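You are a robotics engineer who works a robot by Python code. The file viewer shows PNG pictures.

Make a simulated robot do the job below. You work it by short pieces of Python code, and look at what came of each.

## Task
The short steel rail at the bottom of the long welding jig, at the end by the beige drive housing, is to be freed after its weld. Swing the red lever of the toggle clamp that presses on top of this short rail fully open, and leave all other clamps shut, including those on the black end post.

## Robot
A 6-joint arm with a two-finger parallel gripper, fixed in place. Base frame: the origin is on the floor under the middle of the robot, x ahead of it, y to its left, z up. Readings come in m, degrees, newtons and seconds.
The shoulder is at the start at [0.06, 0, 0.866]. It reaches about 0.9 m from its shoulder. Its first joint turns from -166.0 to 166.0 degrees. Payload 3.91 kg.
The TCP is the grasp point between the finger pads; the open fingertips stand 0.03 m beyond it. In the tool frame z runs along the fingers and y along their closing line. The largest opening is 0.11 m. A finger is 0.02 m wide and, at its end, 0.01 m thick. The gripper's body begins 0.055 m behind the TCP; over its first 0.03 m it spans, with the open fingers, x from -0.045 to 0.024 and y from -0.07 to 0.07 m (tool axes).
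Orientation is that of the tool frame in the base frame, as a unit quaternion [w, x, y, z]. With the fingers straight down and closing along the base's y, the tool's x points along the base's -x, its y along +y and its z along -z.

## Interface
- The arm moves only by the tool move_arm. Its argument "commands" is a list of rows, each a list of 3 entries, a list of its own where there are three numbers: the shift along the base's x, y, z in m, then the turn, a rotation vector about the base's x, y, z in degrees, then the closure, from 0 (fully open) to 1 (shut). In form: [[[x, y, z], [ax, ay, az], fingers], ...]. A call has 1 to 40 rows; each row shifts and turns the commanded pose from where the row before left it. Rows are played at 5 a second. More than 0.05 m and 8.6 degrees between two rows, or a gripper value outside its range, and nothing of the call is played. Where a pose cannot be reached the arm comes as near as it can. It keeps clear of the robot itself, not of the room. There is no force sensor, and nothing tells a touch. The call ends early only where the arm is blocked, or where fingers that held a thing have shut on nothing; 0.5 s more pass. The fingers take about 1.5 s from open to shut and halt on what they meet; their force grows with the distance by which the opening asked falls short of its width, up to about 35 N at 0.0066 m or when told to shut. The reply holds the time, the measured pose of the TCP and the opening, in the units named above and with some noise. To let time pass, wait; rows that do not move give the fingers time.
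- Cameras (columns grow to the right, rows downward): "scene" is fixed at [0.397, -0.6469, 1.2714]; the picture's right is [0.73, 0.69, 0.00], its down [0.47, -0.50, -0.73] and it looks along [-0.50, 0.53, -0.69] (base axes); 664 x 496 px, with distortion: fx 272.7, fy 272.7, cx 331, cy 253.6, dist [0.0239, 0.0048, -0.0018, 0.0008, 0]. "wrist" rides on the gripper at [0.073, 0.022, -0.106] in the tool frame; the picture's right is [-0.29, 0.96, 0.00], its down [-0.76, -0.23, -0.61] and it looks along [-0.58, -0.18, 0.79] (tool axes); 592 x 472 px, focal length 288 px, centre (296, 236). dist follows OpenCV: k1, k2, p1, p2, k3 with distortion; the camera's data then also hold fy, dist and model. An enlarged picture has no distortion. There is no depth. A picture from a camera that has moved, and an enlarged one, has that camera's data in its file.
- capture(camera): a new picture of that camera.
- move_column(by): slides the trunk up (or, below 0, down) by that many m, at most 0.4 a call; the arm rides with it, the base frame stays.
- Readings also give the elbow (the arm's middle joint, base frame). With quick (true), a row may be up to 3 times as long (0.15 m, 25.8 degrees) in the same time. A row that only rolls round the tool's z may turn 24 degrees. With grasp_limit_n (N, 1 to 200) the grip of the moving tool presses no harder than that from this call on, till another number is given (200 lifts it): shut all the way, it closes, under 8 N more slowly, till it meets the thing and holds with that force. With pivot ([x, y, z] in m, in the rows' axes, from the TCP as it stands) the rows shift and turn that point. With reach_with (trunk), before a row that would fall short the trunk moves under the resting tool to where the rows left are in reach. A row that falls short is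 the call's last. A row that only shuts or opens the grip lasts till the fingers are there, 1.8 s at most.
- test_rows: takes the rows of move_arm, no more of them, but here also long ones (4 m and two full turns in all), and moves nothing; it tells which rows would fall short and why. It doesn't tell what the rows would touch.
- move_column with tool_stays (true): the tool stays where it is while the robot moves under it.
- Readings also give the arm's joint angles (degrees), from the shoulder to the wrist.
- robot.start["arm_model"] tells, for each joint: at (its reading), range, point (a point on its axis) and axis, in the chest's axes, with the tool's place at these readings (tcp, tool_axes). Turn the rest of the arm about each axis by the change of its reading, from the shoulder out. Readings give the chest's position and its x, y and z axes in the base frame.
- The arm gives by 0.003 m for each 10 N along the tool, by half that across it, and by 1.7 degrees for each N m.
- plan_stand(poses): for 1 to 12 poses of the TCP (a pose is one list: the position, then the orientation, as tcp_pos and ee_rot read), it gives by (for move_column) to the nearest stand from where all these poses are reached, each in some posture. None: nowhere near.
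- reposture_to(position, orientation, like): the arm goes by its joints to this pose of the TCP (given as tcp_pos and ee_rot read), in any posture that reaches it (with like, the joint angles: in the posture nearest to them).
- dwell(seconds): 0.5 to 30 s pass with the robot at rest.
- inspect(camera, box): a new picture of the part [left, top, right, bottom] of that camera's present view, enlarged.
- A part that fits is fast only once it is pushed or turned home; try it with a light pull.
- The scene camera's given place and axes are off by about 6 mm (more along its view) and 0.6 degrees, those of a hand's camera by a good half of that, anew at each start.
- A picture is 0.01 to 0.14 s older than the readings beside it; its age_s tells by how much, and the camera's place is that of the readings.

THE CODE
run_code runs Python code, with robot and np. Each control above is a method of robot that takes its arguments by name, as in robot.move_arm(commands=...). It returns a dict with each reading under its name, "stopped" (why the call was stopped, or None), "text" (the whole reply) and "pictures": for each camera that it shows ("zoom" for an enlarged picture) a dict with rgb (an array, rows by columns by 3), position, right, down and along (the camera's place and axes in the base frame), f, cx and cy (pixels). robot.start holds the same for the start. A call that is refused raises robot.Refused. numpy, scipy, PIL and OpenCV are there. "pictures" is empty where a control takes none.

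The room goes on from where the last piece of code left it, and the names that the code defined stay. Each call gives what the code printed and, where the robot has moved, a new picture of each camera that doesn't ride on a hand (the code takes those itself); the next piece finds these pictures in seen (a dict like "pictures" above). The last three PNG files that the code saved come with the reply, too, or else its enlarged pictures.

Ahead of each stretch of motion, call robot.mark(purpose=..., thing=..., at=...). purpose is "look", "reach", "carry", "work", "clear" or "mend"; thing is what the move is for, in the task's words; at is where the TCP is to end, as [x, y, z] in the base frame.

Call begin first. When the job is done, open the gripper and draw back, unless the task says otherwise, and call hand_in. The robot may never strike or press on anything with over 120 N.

Request:
begin()

```text
The code runs in /workdir/runs/start0.
time: 0.0
tcp_pos: [-0.0002, 0.3639, 0.8725]
ee_rot: [0.0, 0.001, 1.0, -0.001]
width: 0.1102
joint angles: [-99.3, 14.8, 0.0, 96.1, 0.0, 69.1, 99.3]
elbow: [0.0494, 0.0607, 1.227]
trunk travel left (down, up): [-0.306, 0.284]
chest position: [-0.0009, 0.0006, 0.8652]
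chest axes: [[1.0, -0.0002, 0.0004], [0.0002, 1.0, -0.0011], [-0.0004, 0.0011, 1.0]]
at 0 s; pictures: scene
```

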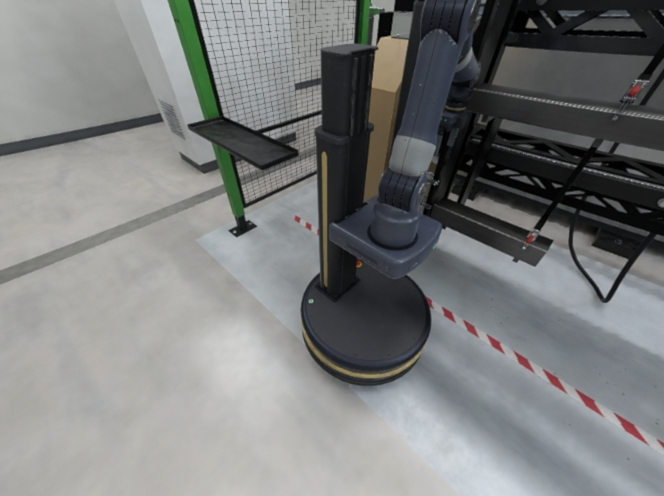

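```python
from PIL import Image
print(robot.start.keys())
print(robot.start['arm_model'])
print(robot.start['text'])
def save(p,name,s=1):
    im=Image.fromarray(p['rgb'])
    if s!=1: im=im.resize((im.width*s,im.height*s),Image.LANCZOS)
    im.save(name)
w=robot.capture(camera='wrist'); w0=w['pictures']['wrist']; save(w0,'w0.png',2)
print({k:v for k,v in w0.items() if k!='rgb'})
z=robot.inspect(camera='scene',box=[420,130,600,290]); z0=z['pictures']['zoom']; save(z0,'z0.png')
print({k:v for k,v in z0.items() if k!='rgb'}, z0['rgb'].shape)
z=robot.inspect(camera='scene',box=[490,205,570,275]); z1=z['pictures']['zoom']; save(z1,'z1.png')
```

```text
dict_keys(['stopped', 'text', 'time', 'tcp_pos', 'ee_rot', 'width', 'joint angles', 'elbow', 'trunk travel left (down, up)', 'chest position', 'chest axes', 'pictures', 'arm_model'])
{'at': [-99.3, 14.8, 0.0, 96.1, -0.01, 69.1, 99.31], 'range': [[-164.0, 164.0], [-84.0, 118.0], [0.0, 0.0], [2.0, 152.0], [-164.0, 164.0], [-115.0, 115.0], [-172.0, 172.0]], 'point': [[0.0603, -0.0008, -0.1655], [0.0603, -0.001, 0.0001], [0.0559, 0.0264, 0.1057], [0.0501, 0.0618, 0.3598], [0.0356, 0.1504, 0.2935], [0.0011, 0.3611, 0.2122], [0.0011, 0.3612, 0.1422]], 'axis': [[-0.0004, 0.0011, -1.0], [-0.9869, -0.1616, 0.0002], [0.0, 0.0, 0.0], [-0.9869, -0.1616, 0.0002], [-0.1511, 0.9223, -0.3557], [-0.9869, -0.1616, 0.0001], [-0.0003, 0.0011, -1.0]], 'slides': [False, False, False, False, False, False, False], 'tcp': [0.001, 0.3613, 0.0072], 'tool_axes': [[-1.0, 0.0002, 0.0003], [0.0002, 1.0, 0.0011], [-0.0003, 0.0011, -1.0]]}
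time: 0.0
tcp_pos: [-0.0002, 0.3639, 0.8725]
ee_rot: [0.0, 0.001, 1.0, -0.001]
width: 0.1102
joint angles: [-99.3, 14.8, 0.0, 96.1, 0.0, 69.1, 99.3]
elbow: [0.0494, 0.0607, 1.227]
trunk travel left (down, up): [-0.306, 0.284]
chest position: [-0.0009, 0.0006, 0.8652]
chest axes: [[1.0, -0.0002, 0.0004], [0.0002, 1.0, -0.0011], [-0.0004, 0.0011, 1.0]]
{'position': array([-0.0719,  0.3859,  0.9764]), 'right': array([ 2.909e-01,  9.567e-01, -1.000e-04]), 'down': array([ 0.7588, -0.2306,  0.6091]), 'along': array([ 0.5827, -0.1773, -0.793 ]), 'f': 287.5, 'cx': 296.0, 'cy': 236.0, 'age_s': 0.032}
{'position': array([ 0.397 , -0.6469,  1.2714]), 'right': array([0.7254, 0.6883, 0.    ]), 'down': array([ 0.4724, -0.4978, -0.7274]), 'along': array([-0.5007,  0.5276, -0.6863]), 'f': 856.4, 'cx': -217.0, 'cy': 383.9, 'age_s': 0.107} (498, 664, 3)
at 0 s; pictures: w0.png, z0.png, z1.png
```

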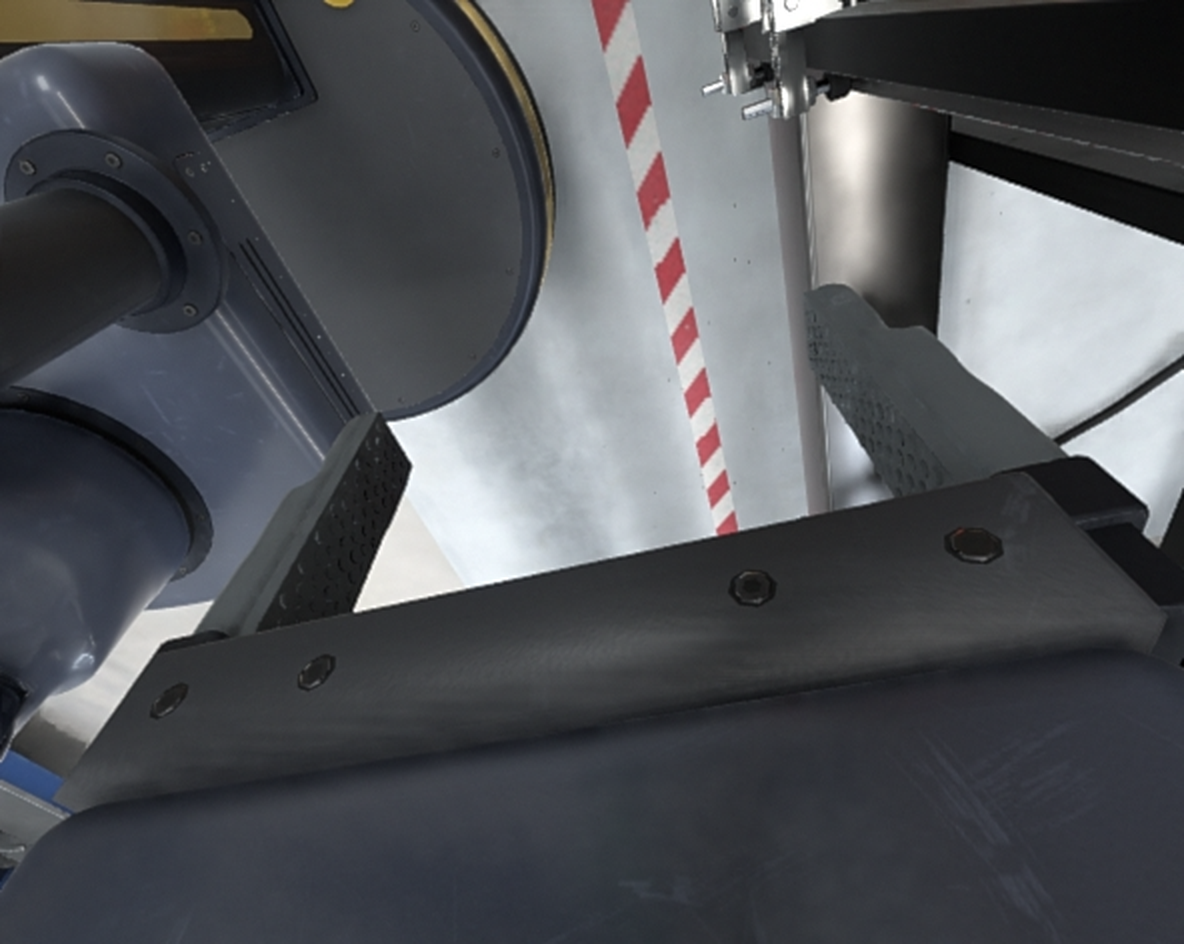

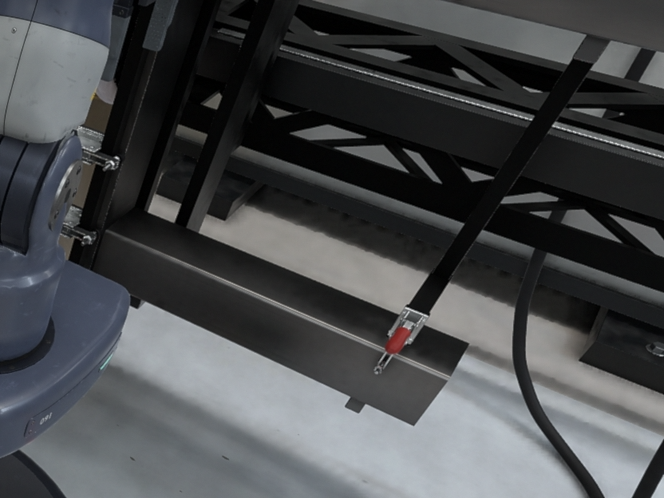

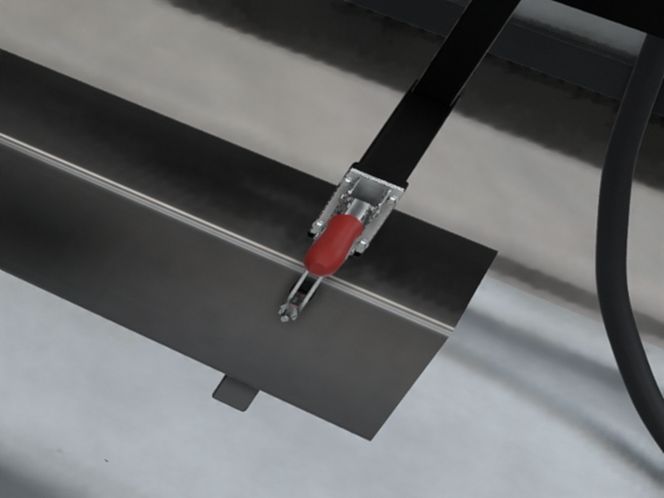

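```python
z=robot.inspect(camera='scene',box=[515,222,548,252]); z2=z['pictures']['zoom']; save(z2,'z2.png')
print({k:v for k,v in z2.items() if k!='rgb'})
z=robot.inspect(camera='scene',box=[400,0,664,200]); z3=z['pictures']['zoom']; save(z3,'z3.png',2)
z=robot.inspect(camera='scene',box=[590,50,664,130]); z4=z['pictures']['zoom']; save(z4,'z4.png')
print({k:v for k,v in robot.start['pictures']['scene'].items() if k!='rgb'})
```

```text
{'position': array([ 0.397 , -0.6469,  1.2714]), 'right': array([0.7254, 0.6883, 0.    ]), 'down': array([ 0.4724, -0.4978, -0.7274]), 'along': array([-0.5007,  0.5276, -0.6863]), 'f': 4400.8, 'cx': -2851.5, 'cy': 508.8, 'age_s': 0.107}
{'position': array([ 0.397 , -0.6469,  1.2714]), 'right': array([0.7254, 0.6883, 0.    ]), 'down': array([ 0.4724, -0.4978, -0.7274]), 'along': array([-0.5007,  0.5276, -0.6863]), 'f': 272.7, 'cx': 331.0, 'cy': 253.6, 'fy': 272.7, 'dist': array([ 0.0239,  0.0048, -0.0018,  0.0008,  0.    ]), 'model': 'radial', 'age_s': 0.107}
at 0 s; pictures: z2.png, z3.png, z4.png
```

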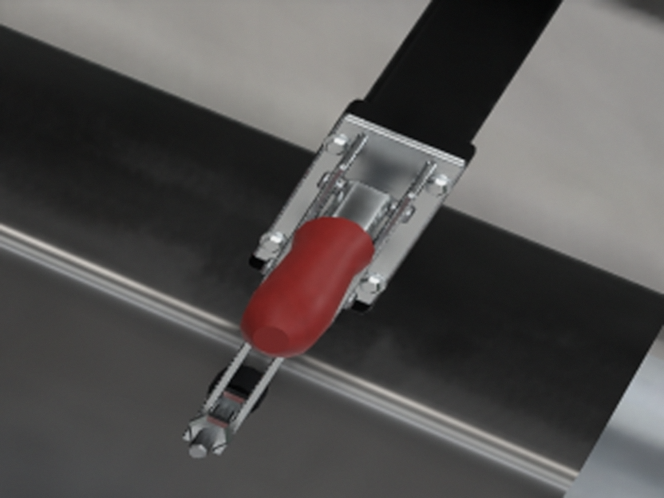

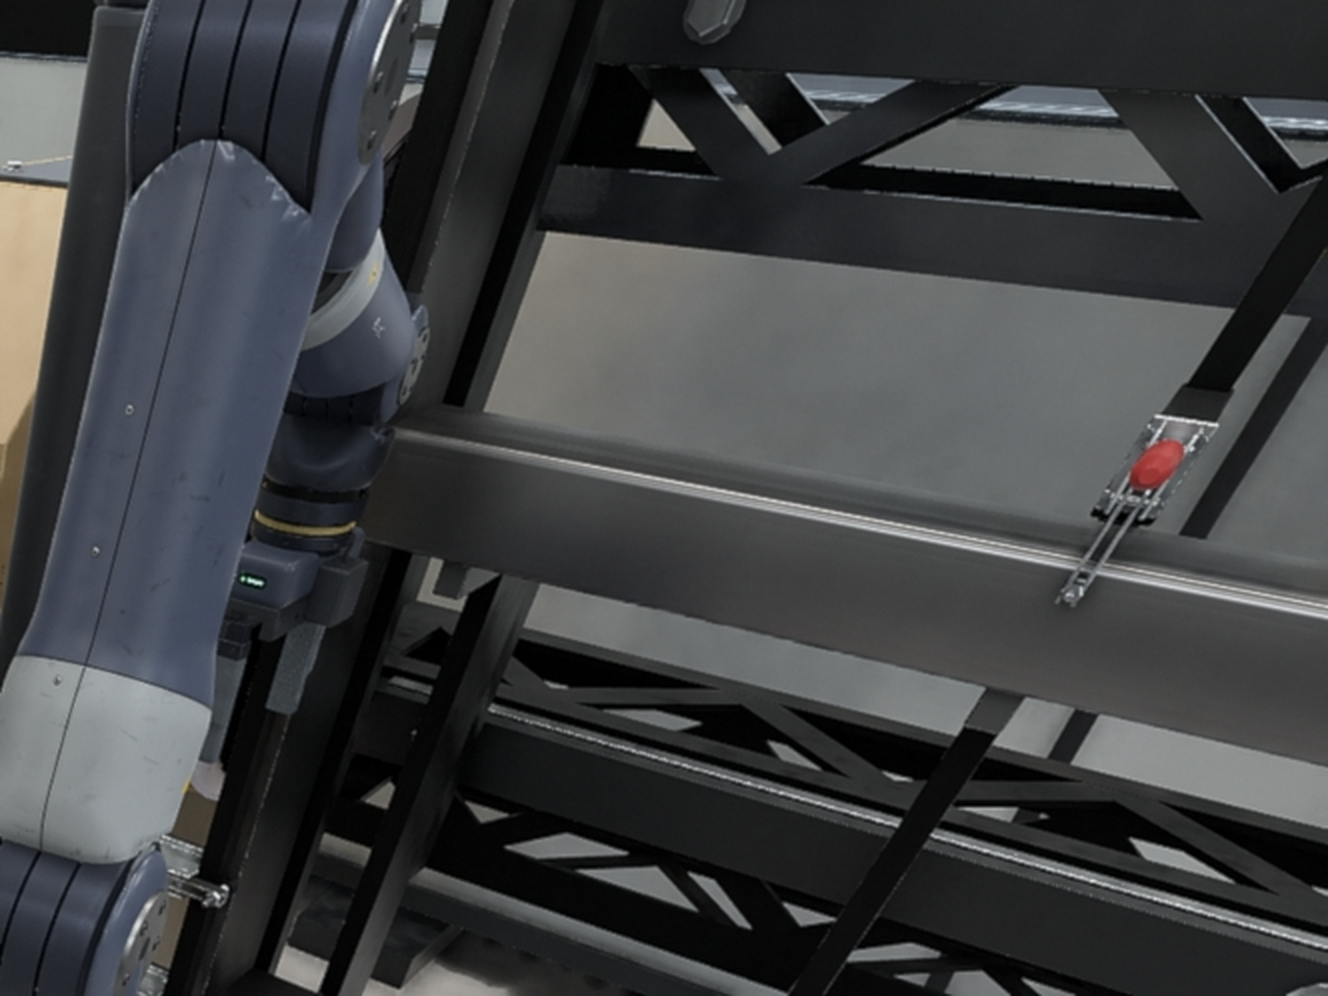

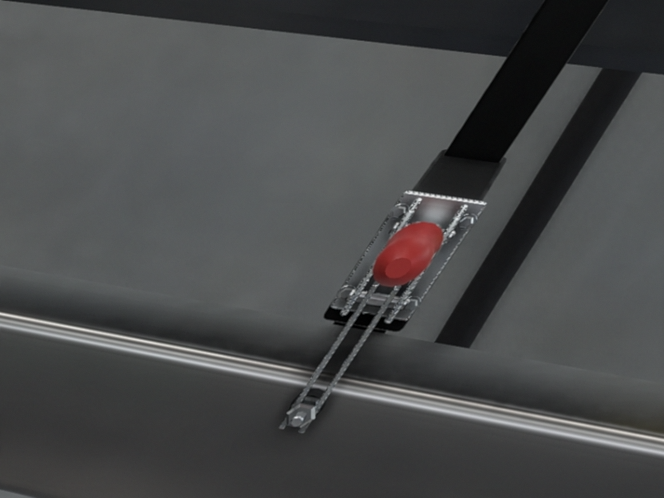

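```python
def ray(p,u,v):
    d=p['right']*(u-p['cx'])/p['f']+p['down']*(v-p['cy'])/p['f']+p['along']
    return np.array(p['position']),d/np.linalg.norm(d)
def proj(p,X):
    d=np.array(X)-p['position']
    return np.array([p['cx']+p['f']*d@p['right']/(d@p['along']),p['cy']+p['f']*d@p['down']/(d@p['along'])])
def tri(*rs):
    A=np.zeros((3,3));b=np.zeros(3)
    for o,d in rs:
        M=np.eye(3)-np.outer(d,d);A+=M;b+=M@o
    X=np.linalg.solve(A,b)
    return X,[float(np.linalg.norm(np.cross(X-o,d))) for o,d in rs]
def plane(p,a,b):
    o,d1=ray(p,*a);_,d2=ray(p,*b);n=np.cross(d1,d2);n/=np.linalg.norm(n);return n,n@o
def hit(p,u,v,ax,val):
    o,d=ray(p,u,v);return o+d*(val-o[ax])/d[ax]
np.set_printoptions(precision=4,suppress=True)
n1,c1=plane(z0,(110,232),(447,378))
n2,c2=plane(w0,(803/2,130/2),(828/2,500/2))
d=np.cross(n1,n2);d/=np.linalg.norm(d);print(d)
for x in(-0.1,0,0.39):
    print(np.linalg.solve(np.array([n1,n2,[1,0,0]]),[c1,c2,x]))
z=robot.inspect(camera='wrist',box=[330,0,490,120]); wz=z['pictures']['zoom']; save(wz,'wz.png',2)
z=robot.inspect(camera='scene',box=[410,160,470,220]); z5=z['pictures']['zoom']; save(z5,'z5.png',2)
z=robot.inspect(camera='wrist',box=[330,100,560,280]); wz2=z['pictures']['zoom']; save(wz2,'wz2.png',2)
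```

```text
[-0.9999 -0.0019  0.0152]
[-0.1     0.5026  0.5437]
[0.     0.5028 0.5422]
[0.39   0.5035 0.5362]
at 0 s; pictures: wz.png, z5.png, wz2.png
```

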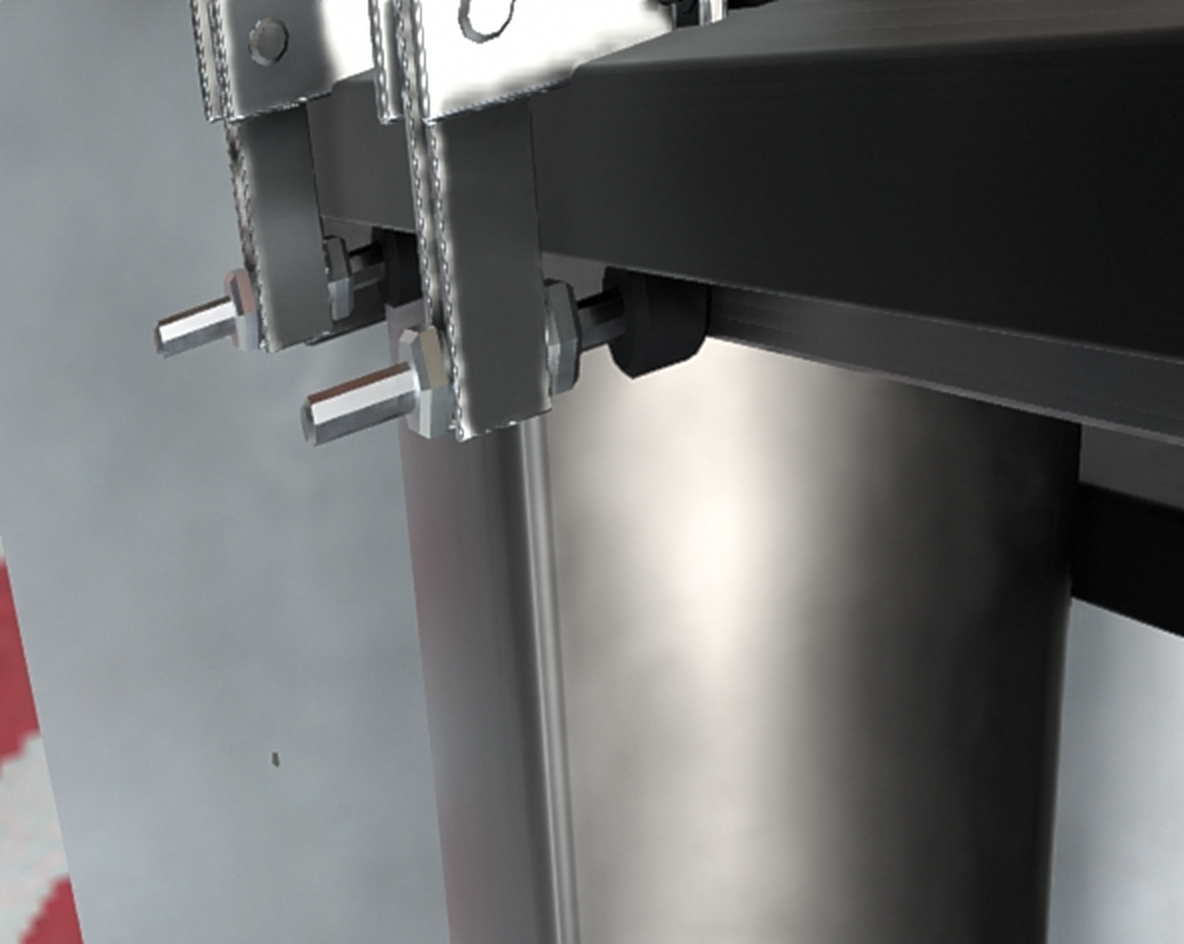

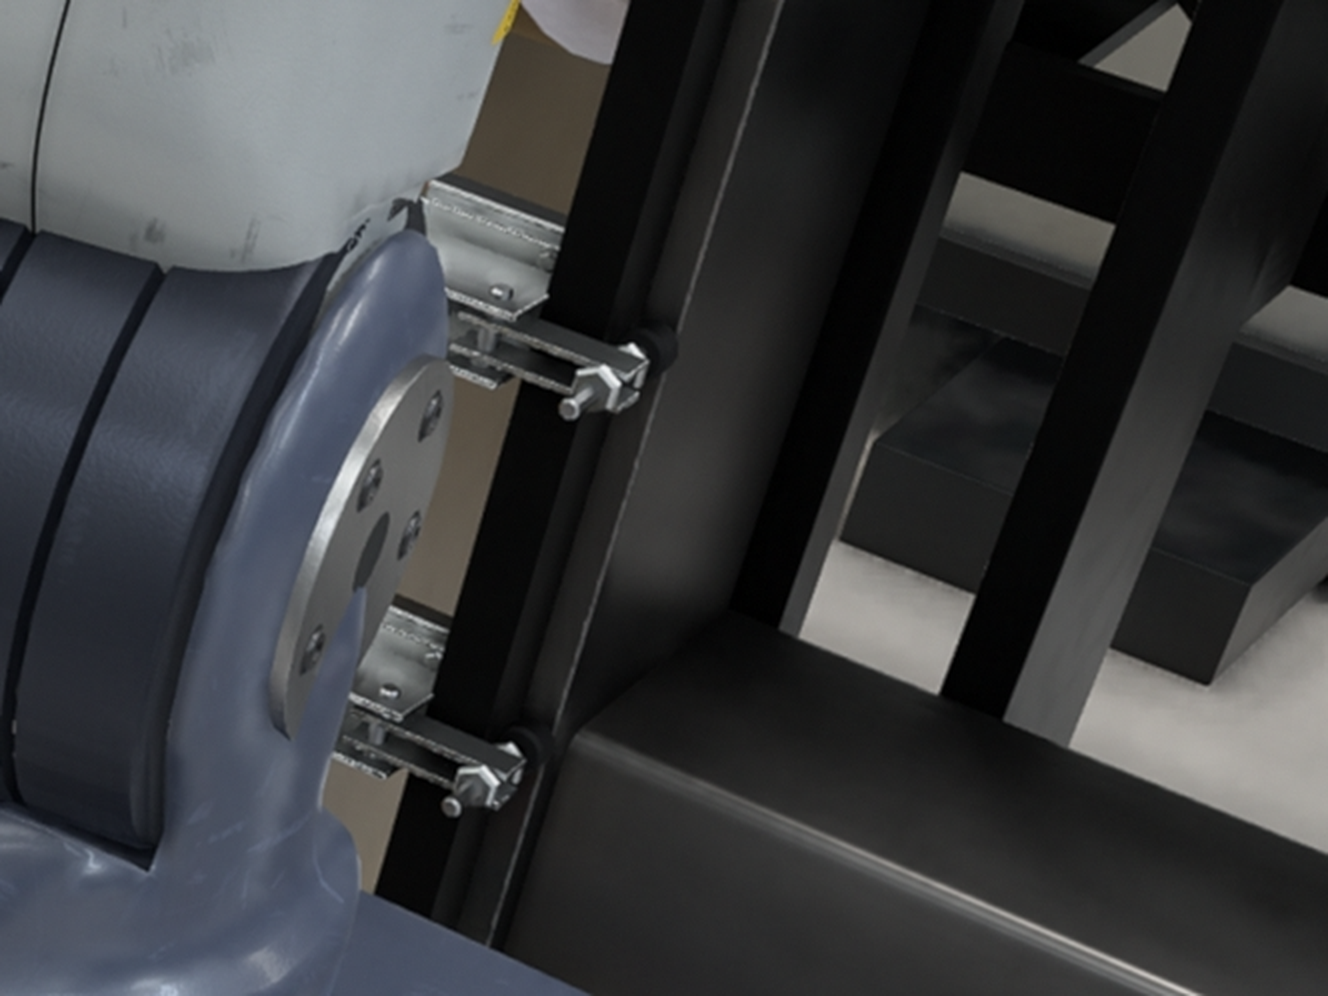

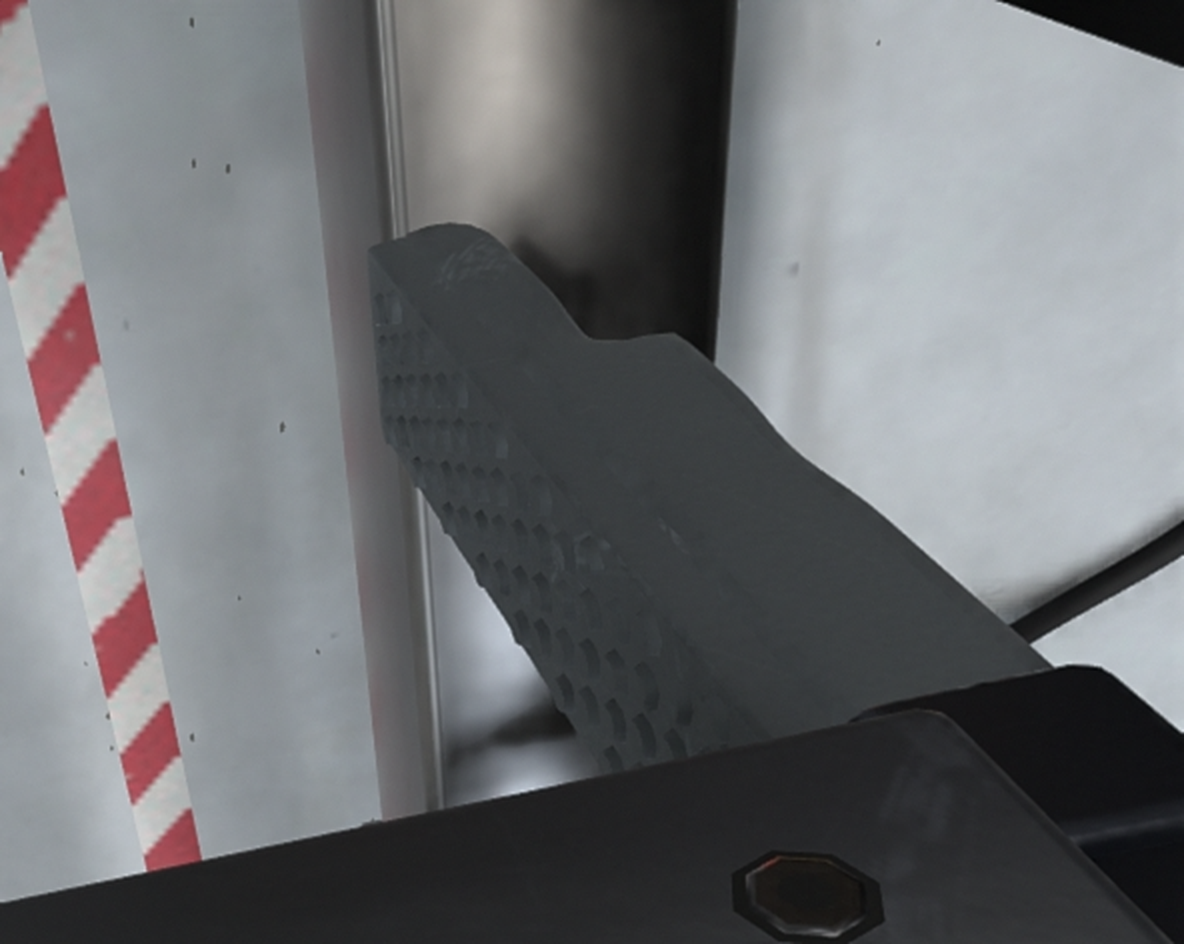

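```python
print('post spindles',tri(ray(z5,570/2,408/2),ray(wz,308/2,422/2)),tri(ray(z5,451/2,805/2),ray(wz,160/2,340/2)))
for nm,uv in dict(plateTL=(347,118),plateTR=(465,165),boltBL=(270,243),boltBR=(372,290),pad=(237,388),sp=(198,449),tip=(271,339),gripbase=(335,237),metal=(367,190),rivL=(325,180),rivR=(409,213)).items():
    print(nm,[hit(z2,*uv,1,y) for y in (0.51,0.47,0.43,0.38,0.33)])
print()
for nm,uv in dict(plateTL=(405,193),plateTR=(487,204),sp=(298,420),tip=(397,268)).items():
    print(nm,[hit(z4,*uv,1,y) for y in (0.51,0.47,0.43,0.38,0.33)])
print('upper rail',hit(z3,900/2,535/2,1,0.503),hit(z3,900/2,668/2,1,0.503))
print('low rail',hit(z1,452,330,1,0.503),hit(z1,371,440,1,0.503),hit(z1,497,252,2,0.538))
```

```text
post spindles (array([-0.0205,  0.4445,  0.667 ]), [0.0022945628131709954, 0.0022945628131709767]) (array([-0.0209,  0.4446,  0.5424]), [0.001239247456498605, 0.0012392474564985843])
plateTL [array([0.3803, 0.51  , 0.6005]), array([0.3809, 0.47  , 0.6237]), array([0.3815, 0.43  , 0.6469]), array([0.3822, 0.38  , 0.6759]), array([0.3829, 0.33  , 0.7049])]
plateTR [array([0.4067, 0.51  , 0.6003]), array([0.4063, 0.47  , 0.6235]), array([0.406 , 0.43  , 0.6467]), array([0.4056, 0.38  , 0.6757]), array([0.4052, 0.33  , 0.7047])]
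boltBL [array([0.3807, 0.51  , 0.5608]), array([0.3813, 0.47  , 0.5854]), array([0.3819, 0.43  , 0.61  ]), array([0.3826, 0.38  , 0.6407]), array([0.3833, 0.33  , 0.6714])]
boltBR [array([0.4048, 0.51  , 0.5595]), array([0.4046, 0.47  , 0.5841]), array([0.4043, 0.43  , 0.6087]), array([0.404 , 0.38  , 0.6395]), array([0.4036, 0.33  , 0.6703])]
pad [array([0.3918, 0.51  , 0.5188]), array([0.392 , 0.47  , 0.5448]), array([0.3922, 0.43  , 0.5709]), array([0.3924, 0.38  , 0.6034]), array([0.3926, 0.33  , 0.6359])]
sp [array([0.3919, 0.51  , 0.4976]), array([0.3921, 0.47  , 0.5244]), array([0.3923, 0.43  , 0.5511]), array([0.3925, 0.38  , 0.5846]), array([0.3927, 0.33  , 0.618 ])]
tip [array([0.3923, 0.51  , 0.5358]), array([0.3924, 0.47  , 0.5612]), array([0.3926, 0.43  , 0.5866]), array([0.3928, 0.38  , 0.6184]), array([0.393 , 0.33  , 0.6502])]
gripbase [array([0.3919, 0.51  , 0.5692]), array([0.3921, 0.47  , 0.5935]), array([0.3923, 0.43  , 0.6178]), array([0.3925, 0.38  , 0.6481]), array([0.3927, 0.33  , 0.6785])]
metal [array([0.3922, 0.51  , 0.5844]), array([0.3924, 0.47  , 0.6082]), array([0.3926, 0.43  , 0.6319]), array([0.3928, 0.38  , 0.6616]), array([0.393 , 0.33  , 0.6913])]
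rivL [array([0.3835, 0.51  , 0.5827]), array([0.384 , 0.47  , 0.6065]), array([0.3844, 0.43  , 0.6303]), array([0.385 , 0.38  , 0.6601]), array([0.3856, 0.33  , 0.6899])]
rivR [array([0.4024, 0.51  , 0.5829]), array([0.4022, 0.47  , 0.6067]), array([0.402 , 0.43  , 0.6305]), array([0.4018, 0.38  , 0.6602]), array([0.4015, 0.33  , 0.69  ])]

plateTL [array([0.3845, 0.51  , 1.087 ]), array([0.3849, 0.47  , 1.0934]), array([0.3854, 0.43  , 1.0998]), array([0.3859, 0.38  , 1.1078]), array([0.3864, 0.33  , 1.1157])]
plateTR [array([0.4116, 0.51  , 1.0871]), array([0.4111, 0.47  , 1.0935]), array([0.4106, 0.43  , 1.0998]), array([0.41  , 0.38  , 1.1078]), array([0.4094, 0.33  , 1.1158])]
sp [array([0.397 , 0.51  , 0.9984]), array([0.397 , 0.47  , 1.0078]), array([0.397 , 0.43  , 1.0173]), array([0.397 , 0.38  , 1.0291]), array([0.397 , 0.33  , 1.0409])]
tip [array([0.397 , 0.51  , 1.0606]), array([0.397 , 0.47  , 1.0679]), array([0.397 , 0.43  , 1.0752]), array([0.397 , 0.38  , 1.0843]), array([0.397 , 0.33  , 1.0934])]
upper rail [0.3064 0.503  1.0147] [0.3419 0.503  0.9458]
low rail [0.4621 0.503  0.5374] [0.4618 0.503  0.4501] [0.4625 0.5931 0.538 ]
at 0 s; pictures: none, as the robot has not moved
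```

```python
from scipy.spatial.transform import Rotation as Rot
from scipy.optimize import least_squares
def q2R(q): return Rot.from_quat([q[1],q[2],q[3],q[0]])
def R2q(R):
    q=R.as_quat(); return [q[3],q[0],q[1],q[2]]
am=robot.start['arm_model']
def fk(q,chest=np.array([-0.0009,0.0006,0.8652])):
    R=np.eye(3);t=np.zeros(3);pts=[]
    for i in range(7):
        p=np.array(am['point'][i]);a=np.array(am['axis'][i]);pts.append(R@p+t+chest)
        if np.linalg.norm(a)<.5: continue
        Ri=Rot.from_rotvec(a/np.linalg.norm(a)*np.radians(q[i]-am['at'][i])).as_matrix()
        t=R@(p-Ri@p)+t;R=R@Ri
    return R@np.array(am['tcp'])+t+chest,Rot.from_matrix(R@np.array(am['tool_axes']).T),pts
def ik(p,R,q0):
    def f(q):
        a,b,_=fk(q);return np.r_[(a-p)*100,(b*R.inv()).as_rotvec()*20,q[2]]
    return least_squares(f,q0).x
p0=np.array(robot.start['tcp_pos']);R0=q2R(robot.start['ee_rot'])
R1=Rot.from_matrix(np.array([[0,-1,0],[0,0,-1],[1,0,0]]).T)
p1=np.array([0.32,0.405,0.605])
pc=np.array([0.17,0.35,0.63])
N=22
def ease(n,r=0.25):
    t=(np.arange(n)+.5)/n; v=np.minimum(1,np.minimum(t,1-t)/r); return np.r_[0,np.cumsum(v)/v.sum()]
rv=(R1*R0.inv()).as_rotvec()
def pose_at(s): return (1-s)**2*p0+2*s*(1-s)*pc+s*s*p1, Rot.from_rotvec(rv*s)*R0
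def mkrows(poses,gs):
    return [[(b[0]-a[0]).tolist(),np.degrees((b[1]*a[1].inv()).as_rotvec()).tolist(),float(g)] for a,b,g in zip(poses[:-1],poses[1:],gs)]
S=ease(N);poses=[pose_at(s) for s in S]
rows=mkrows(poses,0.45*S[1:])
q=np.array(robot.start['joint angles'],float)
for s,(p,R) in list(zip(S,poses))[::2]:
    q=ik(p,R,q);_,_,pts=fk(q)
    cam=dict(position=p+R.apply([0.073,0.022,-0.106]),right=R.apply([-0.29,0.96,0]),down=R.apply([-0.76,-0.23,-0.61]),along=R.apply([-0.58,-0.18,0.79]),f=288,cx=296,cy=236)
    print(round(s,2),p,q.round(0),'elb',pts[3].round(2),'wr',pts[5].round(2),proj(cam,[0.393,0.46,0.6]).round())
print(robot.test_rows(commands=rows)['text'])
```

```text
0.0 [-0.0002  0.3639  0.8725] [-99.  15.  -0.  96.   0.  69.  99.] elb [0.05 0.06 1.22] wr [-0.    0.36  1.08] [404. 291.]
0.02 [0.0073 0.3633 0.8619] [-99.  17.  -0.  96.  -1.  69.  98.] elb [0.05 0.07 1.22] wr [0.   0.37 1.07] [402. 288.]
0.09 [0.0296 0.362  0.8315] [-98.  21.   0.  96.  -6.  69.  94.] elb [0.05 0.1  1.22] wr [0.01 0.38 1.03] [398. 281.]
0.2 [0.0663 0.3611 0.7851] [-97.  29.  -0.  96. -15.  69.  90.] elb [0.04 0.15 1.2 ] wr [0.01 0.4  0.98] [392. 271.]
0.32 [0.1062 0.362  0.74  ] [-96.  38.  -0.  96. -25.  69.  87.] elb [0.04 0.2  1.17] wr [0.02 0.42 0.92] [384. 262.]
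0.44 [0.1455 0.365  0.7013] [-95.  48.   0.  94. -37.  70.  85.] elb [0.04 0.25 1.13] wr [0.02 0.43 0.85] [375. 254.]
0.56 [0.1842 0.37   0.669 ] [-93.  57.  -0.  92. -49.  72.  85.] elb [0.04 0.29 1.09] wr [0.03 0.44 0.79] [364. 248.]
0.68 [0.2223 0.3769 0.643 ] [-92.  65.   0.  89. -61.  76.  84.] elb [0.05 0.32 1.05] wr [0.05 0.44 0.73] [352. 240.]
0.8 [0.2599 0.3859 0.6234] [-89.  73.   0.  87. -74.  80.  82.] elb [0.07 0.34 1.  ] wr [0.07 0.43 0.68] [340. 233.]
0.91 [0.2935 0.3959 0.6111] [-86.  79.  -0.  85. -87.  84.  79.] elb [0.09 0.35 0.96] wr [0.09 0.42 0.63] [330. 228.]
0.98 [0.3134 0.4026 0.6062] [-83.  82.   0.  83. -95.  87.  77.] elb [0.1  0.35 0.94] wr [0.11 0.41 0.61] [325. 226.]
1.0 [0.32  0.405 0.605] [-82.  83.   0.  83. -98.  88.  76.] elb [0.11 0.35 0.94] wr [0.11 0.41 0.6 ] [323. 225.]
every row is in reach
at 0 s; pictures: scene
```

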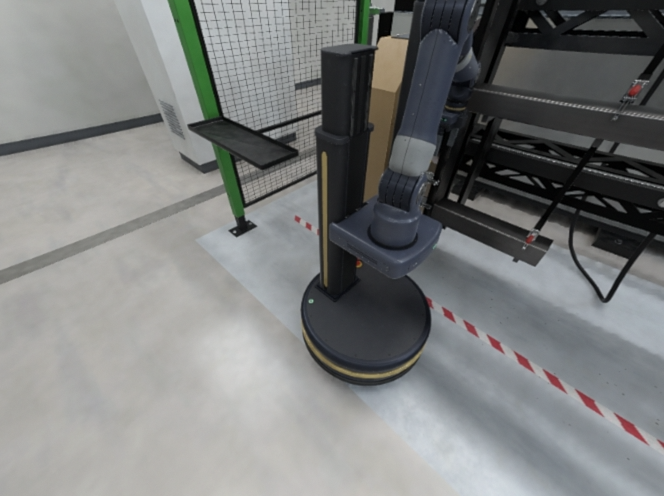

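```python
L=0.205
w_0=p0-R0.apply([0,0,L]);w_1=p1-R1.apply([0,0,L]);w_c=np.array([0.115,0.335,0.82])
def pose_at(s):
    R=Rot.from_rotvec(rv*s)*R0
    return (1-s)**2*w_0+2*s*(1-s)*w_c+s*s*w_1+R.apply([0,0,L]),R
N=20
S=ease(N);poses=[pose_at(s) for s in S]
rows=mkrows(poses,0.5*S[1:])
q=np.array(robot.start['joint angles'],float)
for s,(p,R) in list(zip(S,poses))[::2]:
    q=ik(p,R,q);_,_,pts=fk(q)
    cam=dict(position=p+R.apply([0.073,0.022,-0.106]),right=R.apply([-0.29,0.96,0]),down=R.apply([-0.76,-0.23,-0.61]),along=R.apply([-0.58,-0.18,0.79]),f=288,cx=296,cy=236)
    print(round(s,2),p,q.round(0),'elb',pts[3].round(2),'wr',pts[5].round(3),'cam',cam['position'].round(2),proj(cam,[0.393,0.46,0.6]).round())
print(max(np.linalg.norm(r[0]) for r in rows),max(np.linalg.norm(r[1]) for r in rows))
print(robot.test_rows(commands=rows)['text'])
```

```text
0.0 [-0.0002  0.3639  0.8725] [-99.  15.   0.  96.   0.  69.  99.] elb [0.05 0.06 1.22] wr [-0.     0.364  1.077] cam [-0.07  0.39  0.98] [404. 291.]
0.03 [0.0126 0.3559 0.859 ] [-98.  16.   0.  97.  -2.  69.  97.] elb [0.05 0.07 1.22] wr [0.006 0.363 1.064] cam [-0.06  0.38  0.96] [406. 286.]
0.11 [0.051  0.3343 0.8215] [-96.  19.   0. 102.  -8.  67.  92.] elb [0.05 0.09 1.22] wr [0.023 0.359 1.023] cam [-0.04  0.36  0.91] [415. 274.]
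0.23 [0.1109 0.3081 0.7707] [-92.  25.   0. 107. -20.  64.  87.] elb [0.06 0.13 1.21] wr [0.047 0.356 0.96 ] cam [0.01 0.33 0.84] [431. 264.]
0.37 [0.1702 0.2928 0.7279] [-89.  35.  -0. 109. -35.  61.  86.] elb [0.06 0.18 1.18] wr [0.069 0.356 0.894] cam [0.05 0.31 0.78] [447. 265.]
0.5 [0.2229 0.2912 0.6941] [-86.  45.  -0. 108. -51.  62.  88.] elb [0.08 0.24 1.14] wr [0.086 0.36  0.831] cam [0.1  0.29 0.73] [451. 276.]
0.63 [0.2662 0.3038 0.6671] [-84.  56.   0. 104. -66.  67.  90.] elb [0.09 0.28 1.09] wr [0.1   0.367 0.768] cam [0.14 0.29 0.68] [438. 287.]
0.77 [0.2977 0.33   0.6442] [-83.  66.  -0.  98. -79.  74.  88.] elb [0.1  0.32 1.04] wr [0.109 0.378 0.708] cam [0.17 0.29 0.64] [405. 286.]
0.89 [0.3153 0.3666 0.6235] [-82.  76.   0.  91. -89.  82.  83.] elb [0.11 0.34 0.98] wr [0.114 0.391 0.651] cam [0.2  0.31 0.61] [362. 265.]
0.97 [0.3197 0.3948 0.6098] [-82.  81.  -0.  85. -95.  87.  78.] elb [0.11 0.35 0.95] wr [0.115 0.401 0.616] cam [0.21 0.33 0.59] [333. 237.]
1.0 [0.32  0.405 0.605] [-82.  83.  -0.  83. -98.  88.  76.] elb [0.11 0.35 0.94] wr [0.115 0.405 0.605] cam [0.21 0.33 0.58] [323. 225.]
0.04216536923890976 8.000004410623822
every row is in reach
at 0 s; pictures: scene
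```

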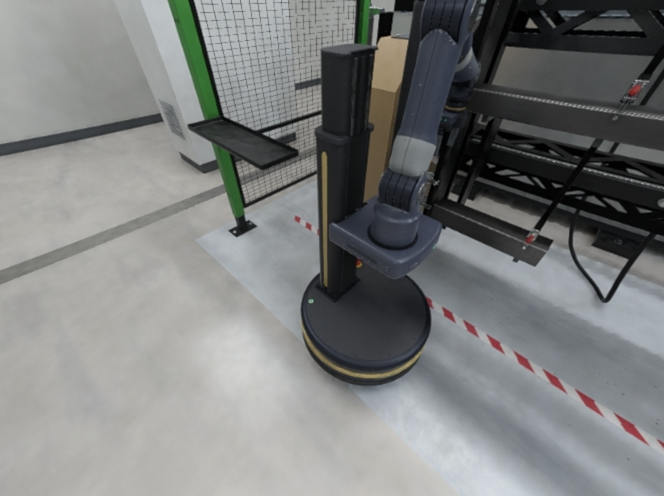

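```python
S=ease(18)*0.89;poses=[pose_at(s) for s in S]
rows=mkrows(poses,0.45*S[1:]/0.89)
robot.mark(purpose='reach',thing='red lever of the toggle clamp on the short rail',at=poses[-1][0].tolist())
r=robot.move_arm(commands=rows);print(r['text']);cmd=poses[-1]
w1=robot.capture(camera='wrist')['pictures']['wrist'];save(w1,'w1.png',2)
c=proj(w1,[0.393,0.46,0.59]);print(c)
wz1=robot.inspect(camera='wrist',box=[int(c[0]-100),int(c[1]-80),int(c[0]+100),int(c[1]+80)])['pictures']['zoom'];save(wz1,'wz1.png',2)
```

```text
time: 4.6
tcp_pos: [0.3152, 0.3645, 0.6245]
ee_rot: [0.461, -0.464, 0.598, -0.464]
width: 0.0609
joint angles: [-82.0, 75.1, 0.0, 91.5, -88.7, 81.7, 83.6]
elbow: [0.1093, 0.3423, 0.9887]
joints allow a turn about the tool's z of: [80.0, -250.0]
trunk travel left (down, up): [-0.306, 0.284]
chest position: [-0.0006, 0.0011, 0.8652]
chest axes: [[1.0, 0.0, 0.0], [0.0, 1.0, -0.0017], [0.0, 0.0017, 1.0]]
[374.1846 263.5524]
at 5 s; pictures: scene, w1.png, wz1.png
```

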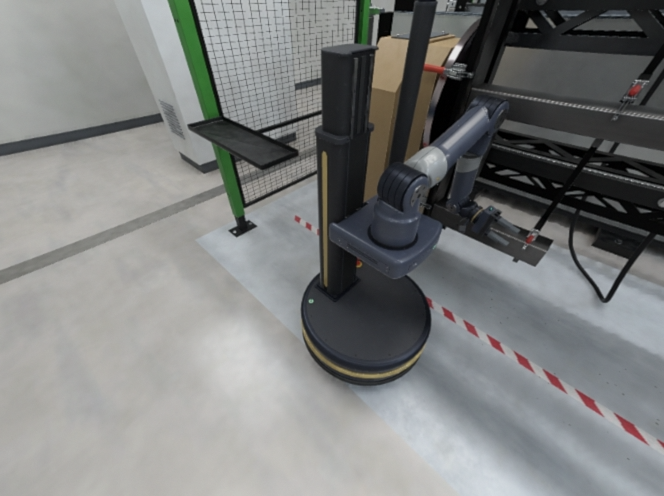

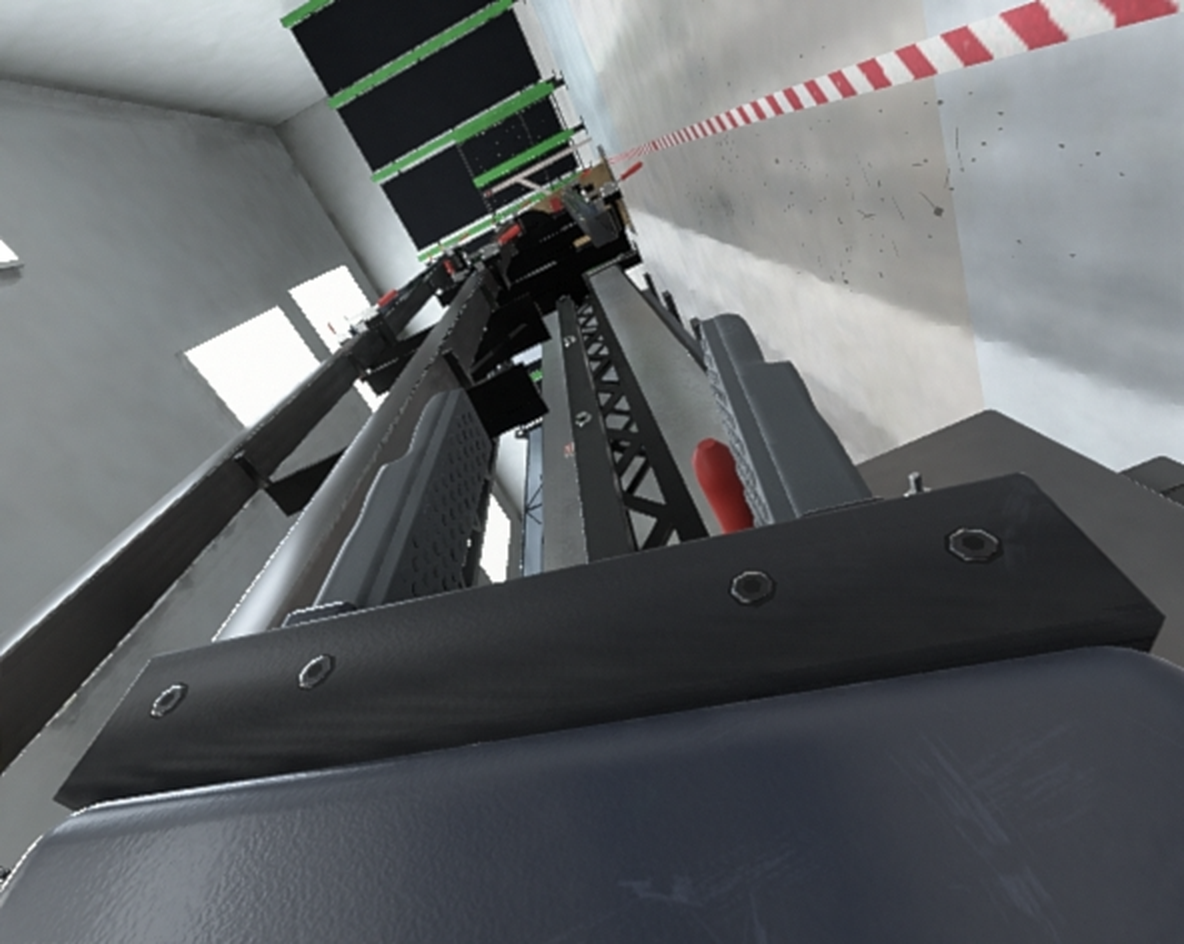

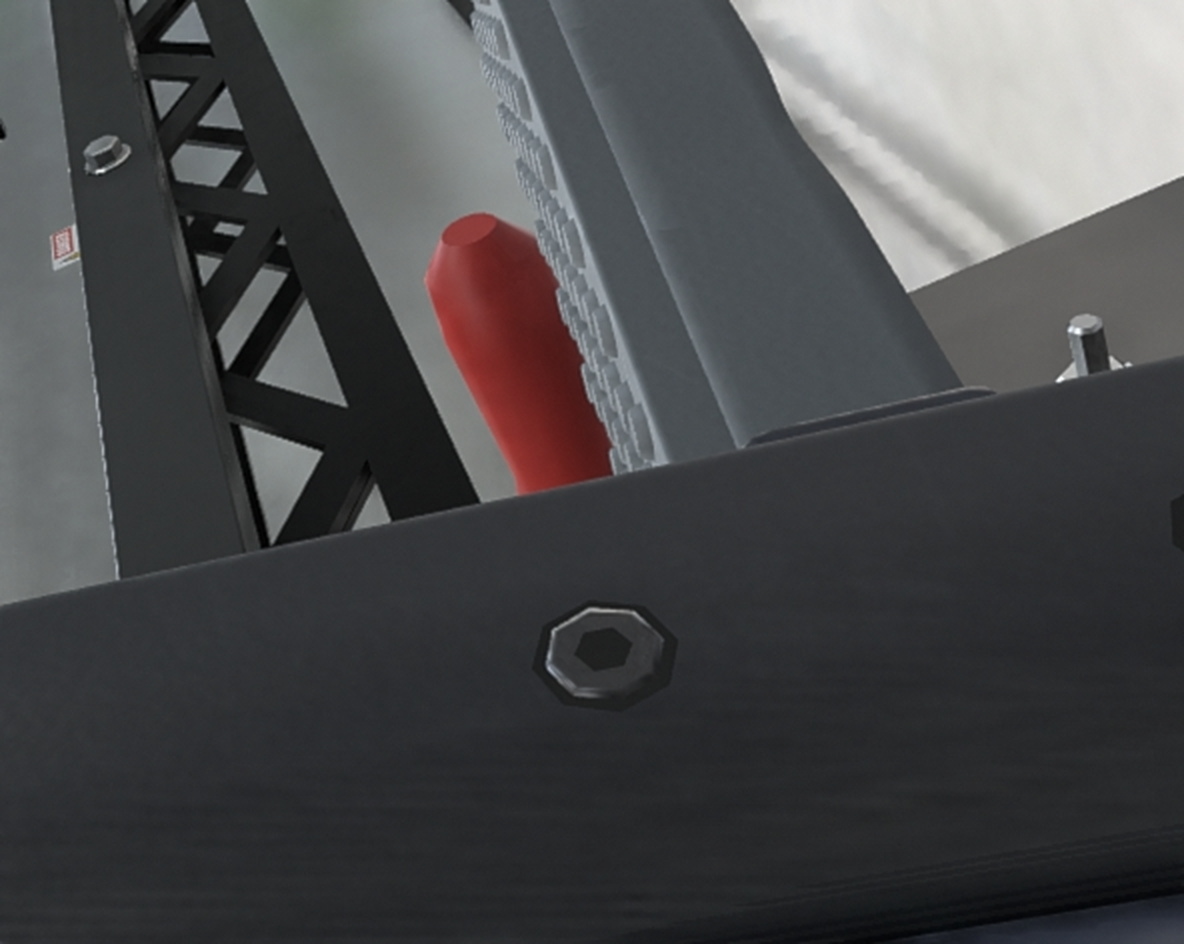

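```python
print('tip',tri(ray(z2,271,339),ray(wz1,468/2,230/2)))
print('spindle',tri(ray(z2,198,449),ray(wz1,1085/2,322/2)))
print('rail corner',tri(ray(z1,371,440),ray(w1,989/2,409/2)))
z6=robot.inspect(camera='scene',box=[465,200,555,268])['pictures']['zoom']; save(z6,'z6.png',2)
z7=robot.inspect(camera='scene',box=[415,50,480,95])['pictures']['zoom']; save(z7,'z7.png',2)
z8=robot.inspect(camera='wrist',box=[150,70,330,190])['pictures']['zoom']; save(z8,'z8.png',2)
R=q2R(r['ee_rot']);p=np.array(r['tcp_pos'])
for sy in(-1,1):
  for sx in(-1,1): print(sy,sx,2*proj(z6,p+R.apply([sx*.01,sy*r['width']/2,.03])),2*proj(w1,p+R.apply([sx*.01,sy*r['width']/2,.03])))
```

```text
tip (array([0.3928, 0.4169, 0.5939]), [0.0009017216543891569, 0.0009017216543892077])
spindle (array([0.3922, 0.4688, 0.5231]), [0.0017376654791616852, 0.001737665479161632])
rail corner (array([0.4618, 0.5038, 0.4483]), [0.0009767801346571984, 0.000976780134657429])
-1 -1 [775.8737 473.2066] [497.0694 447.9433]
-1 1 [731.6498 512.7954] [467.8393 388.7928]
1 -1 [647.0483 626.7198] [709.0356 393.3359]
1 1 [604.043  665.4877] [695.0109 325.2029]
at 5 s; pictures: z6.png, z7.png, z8.png
```

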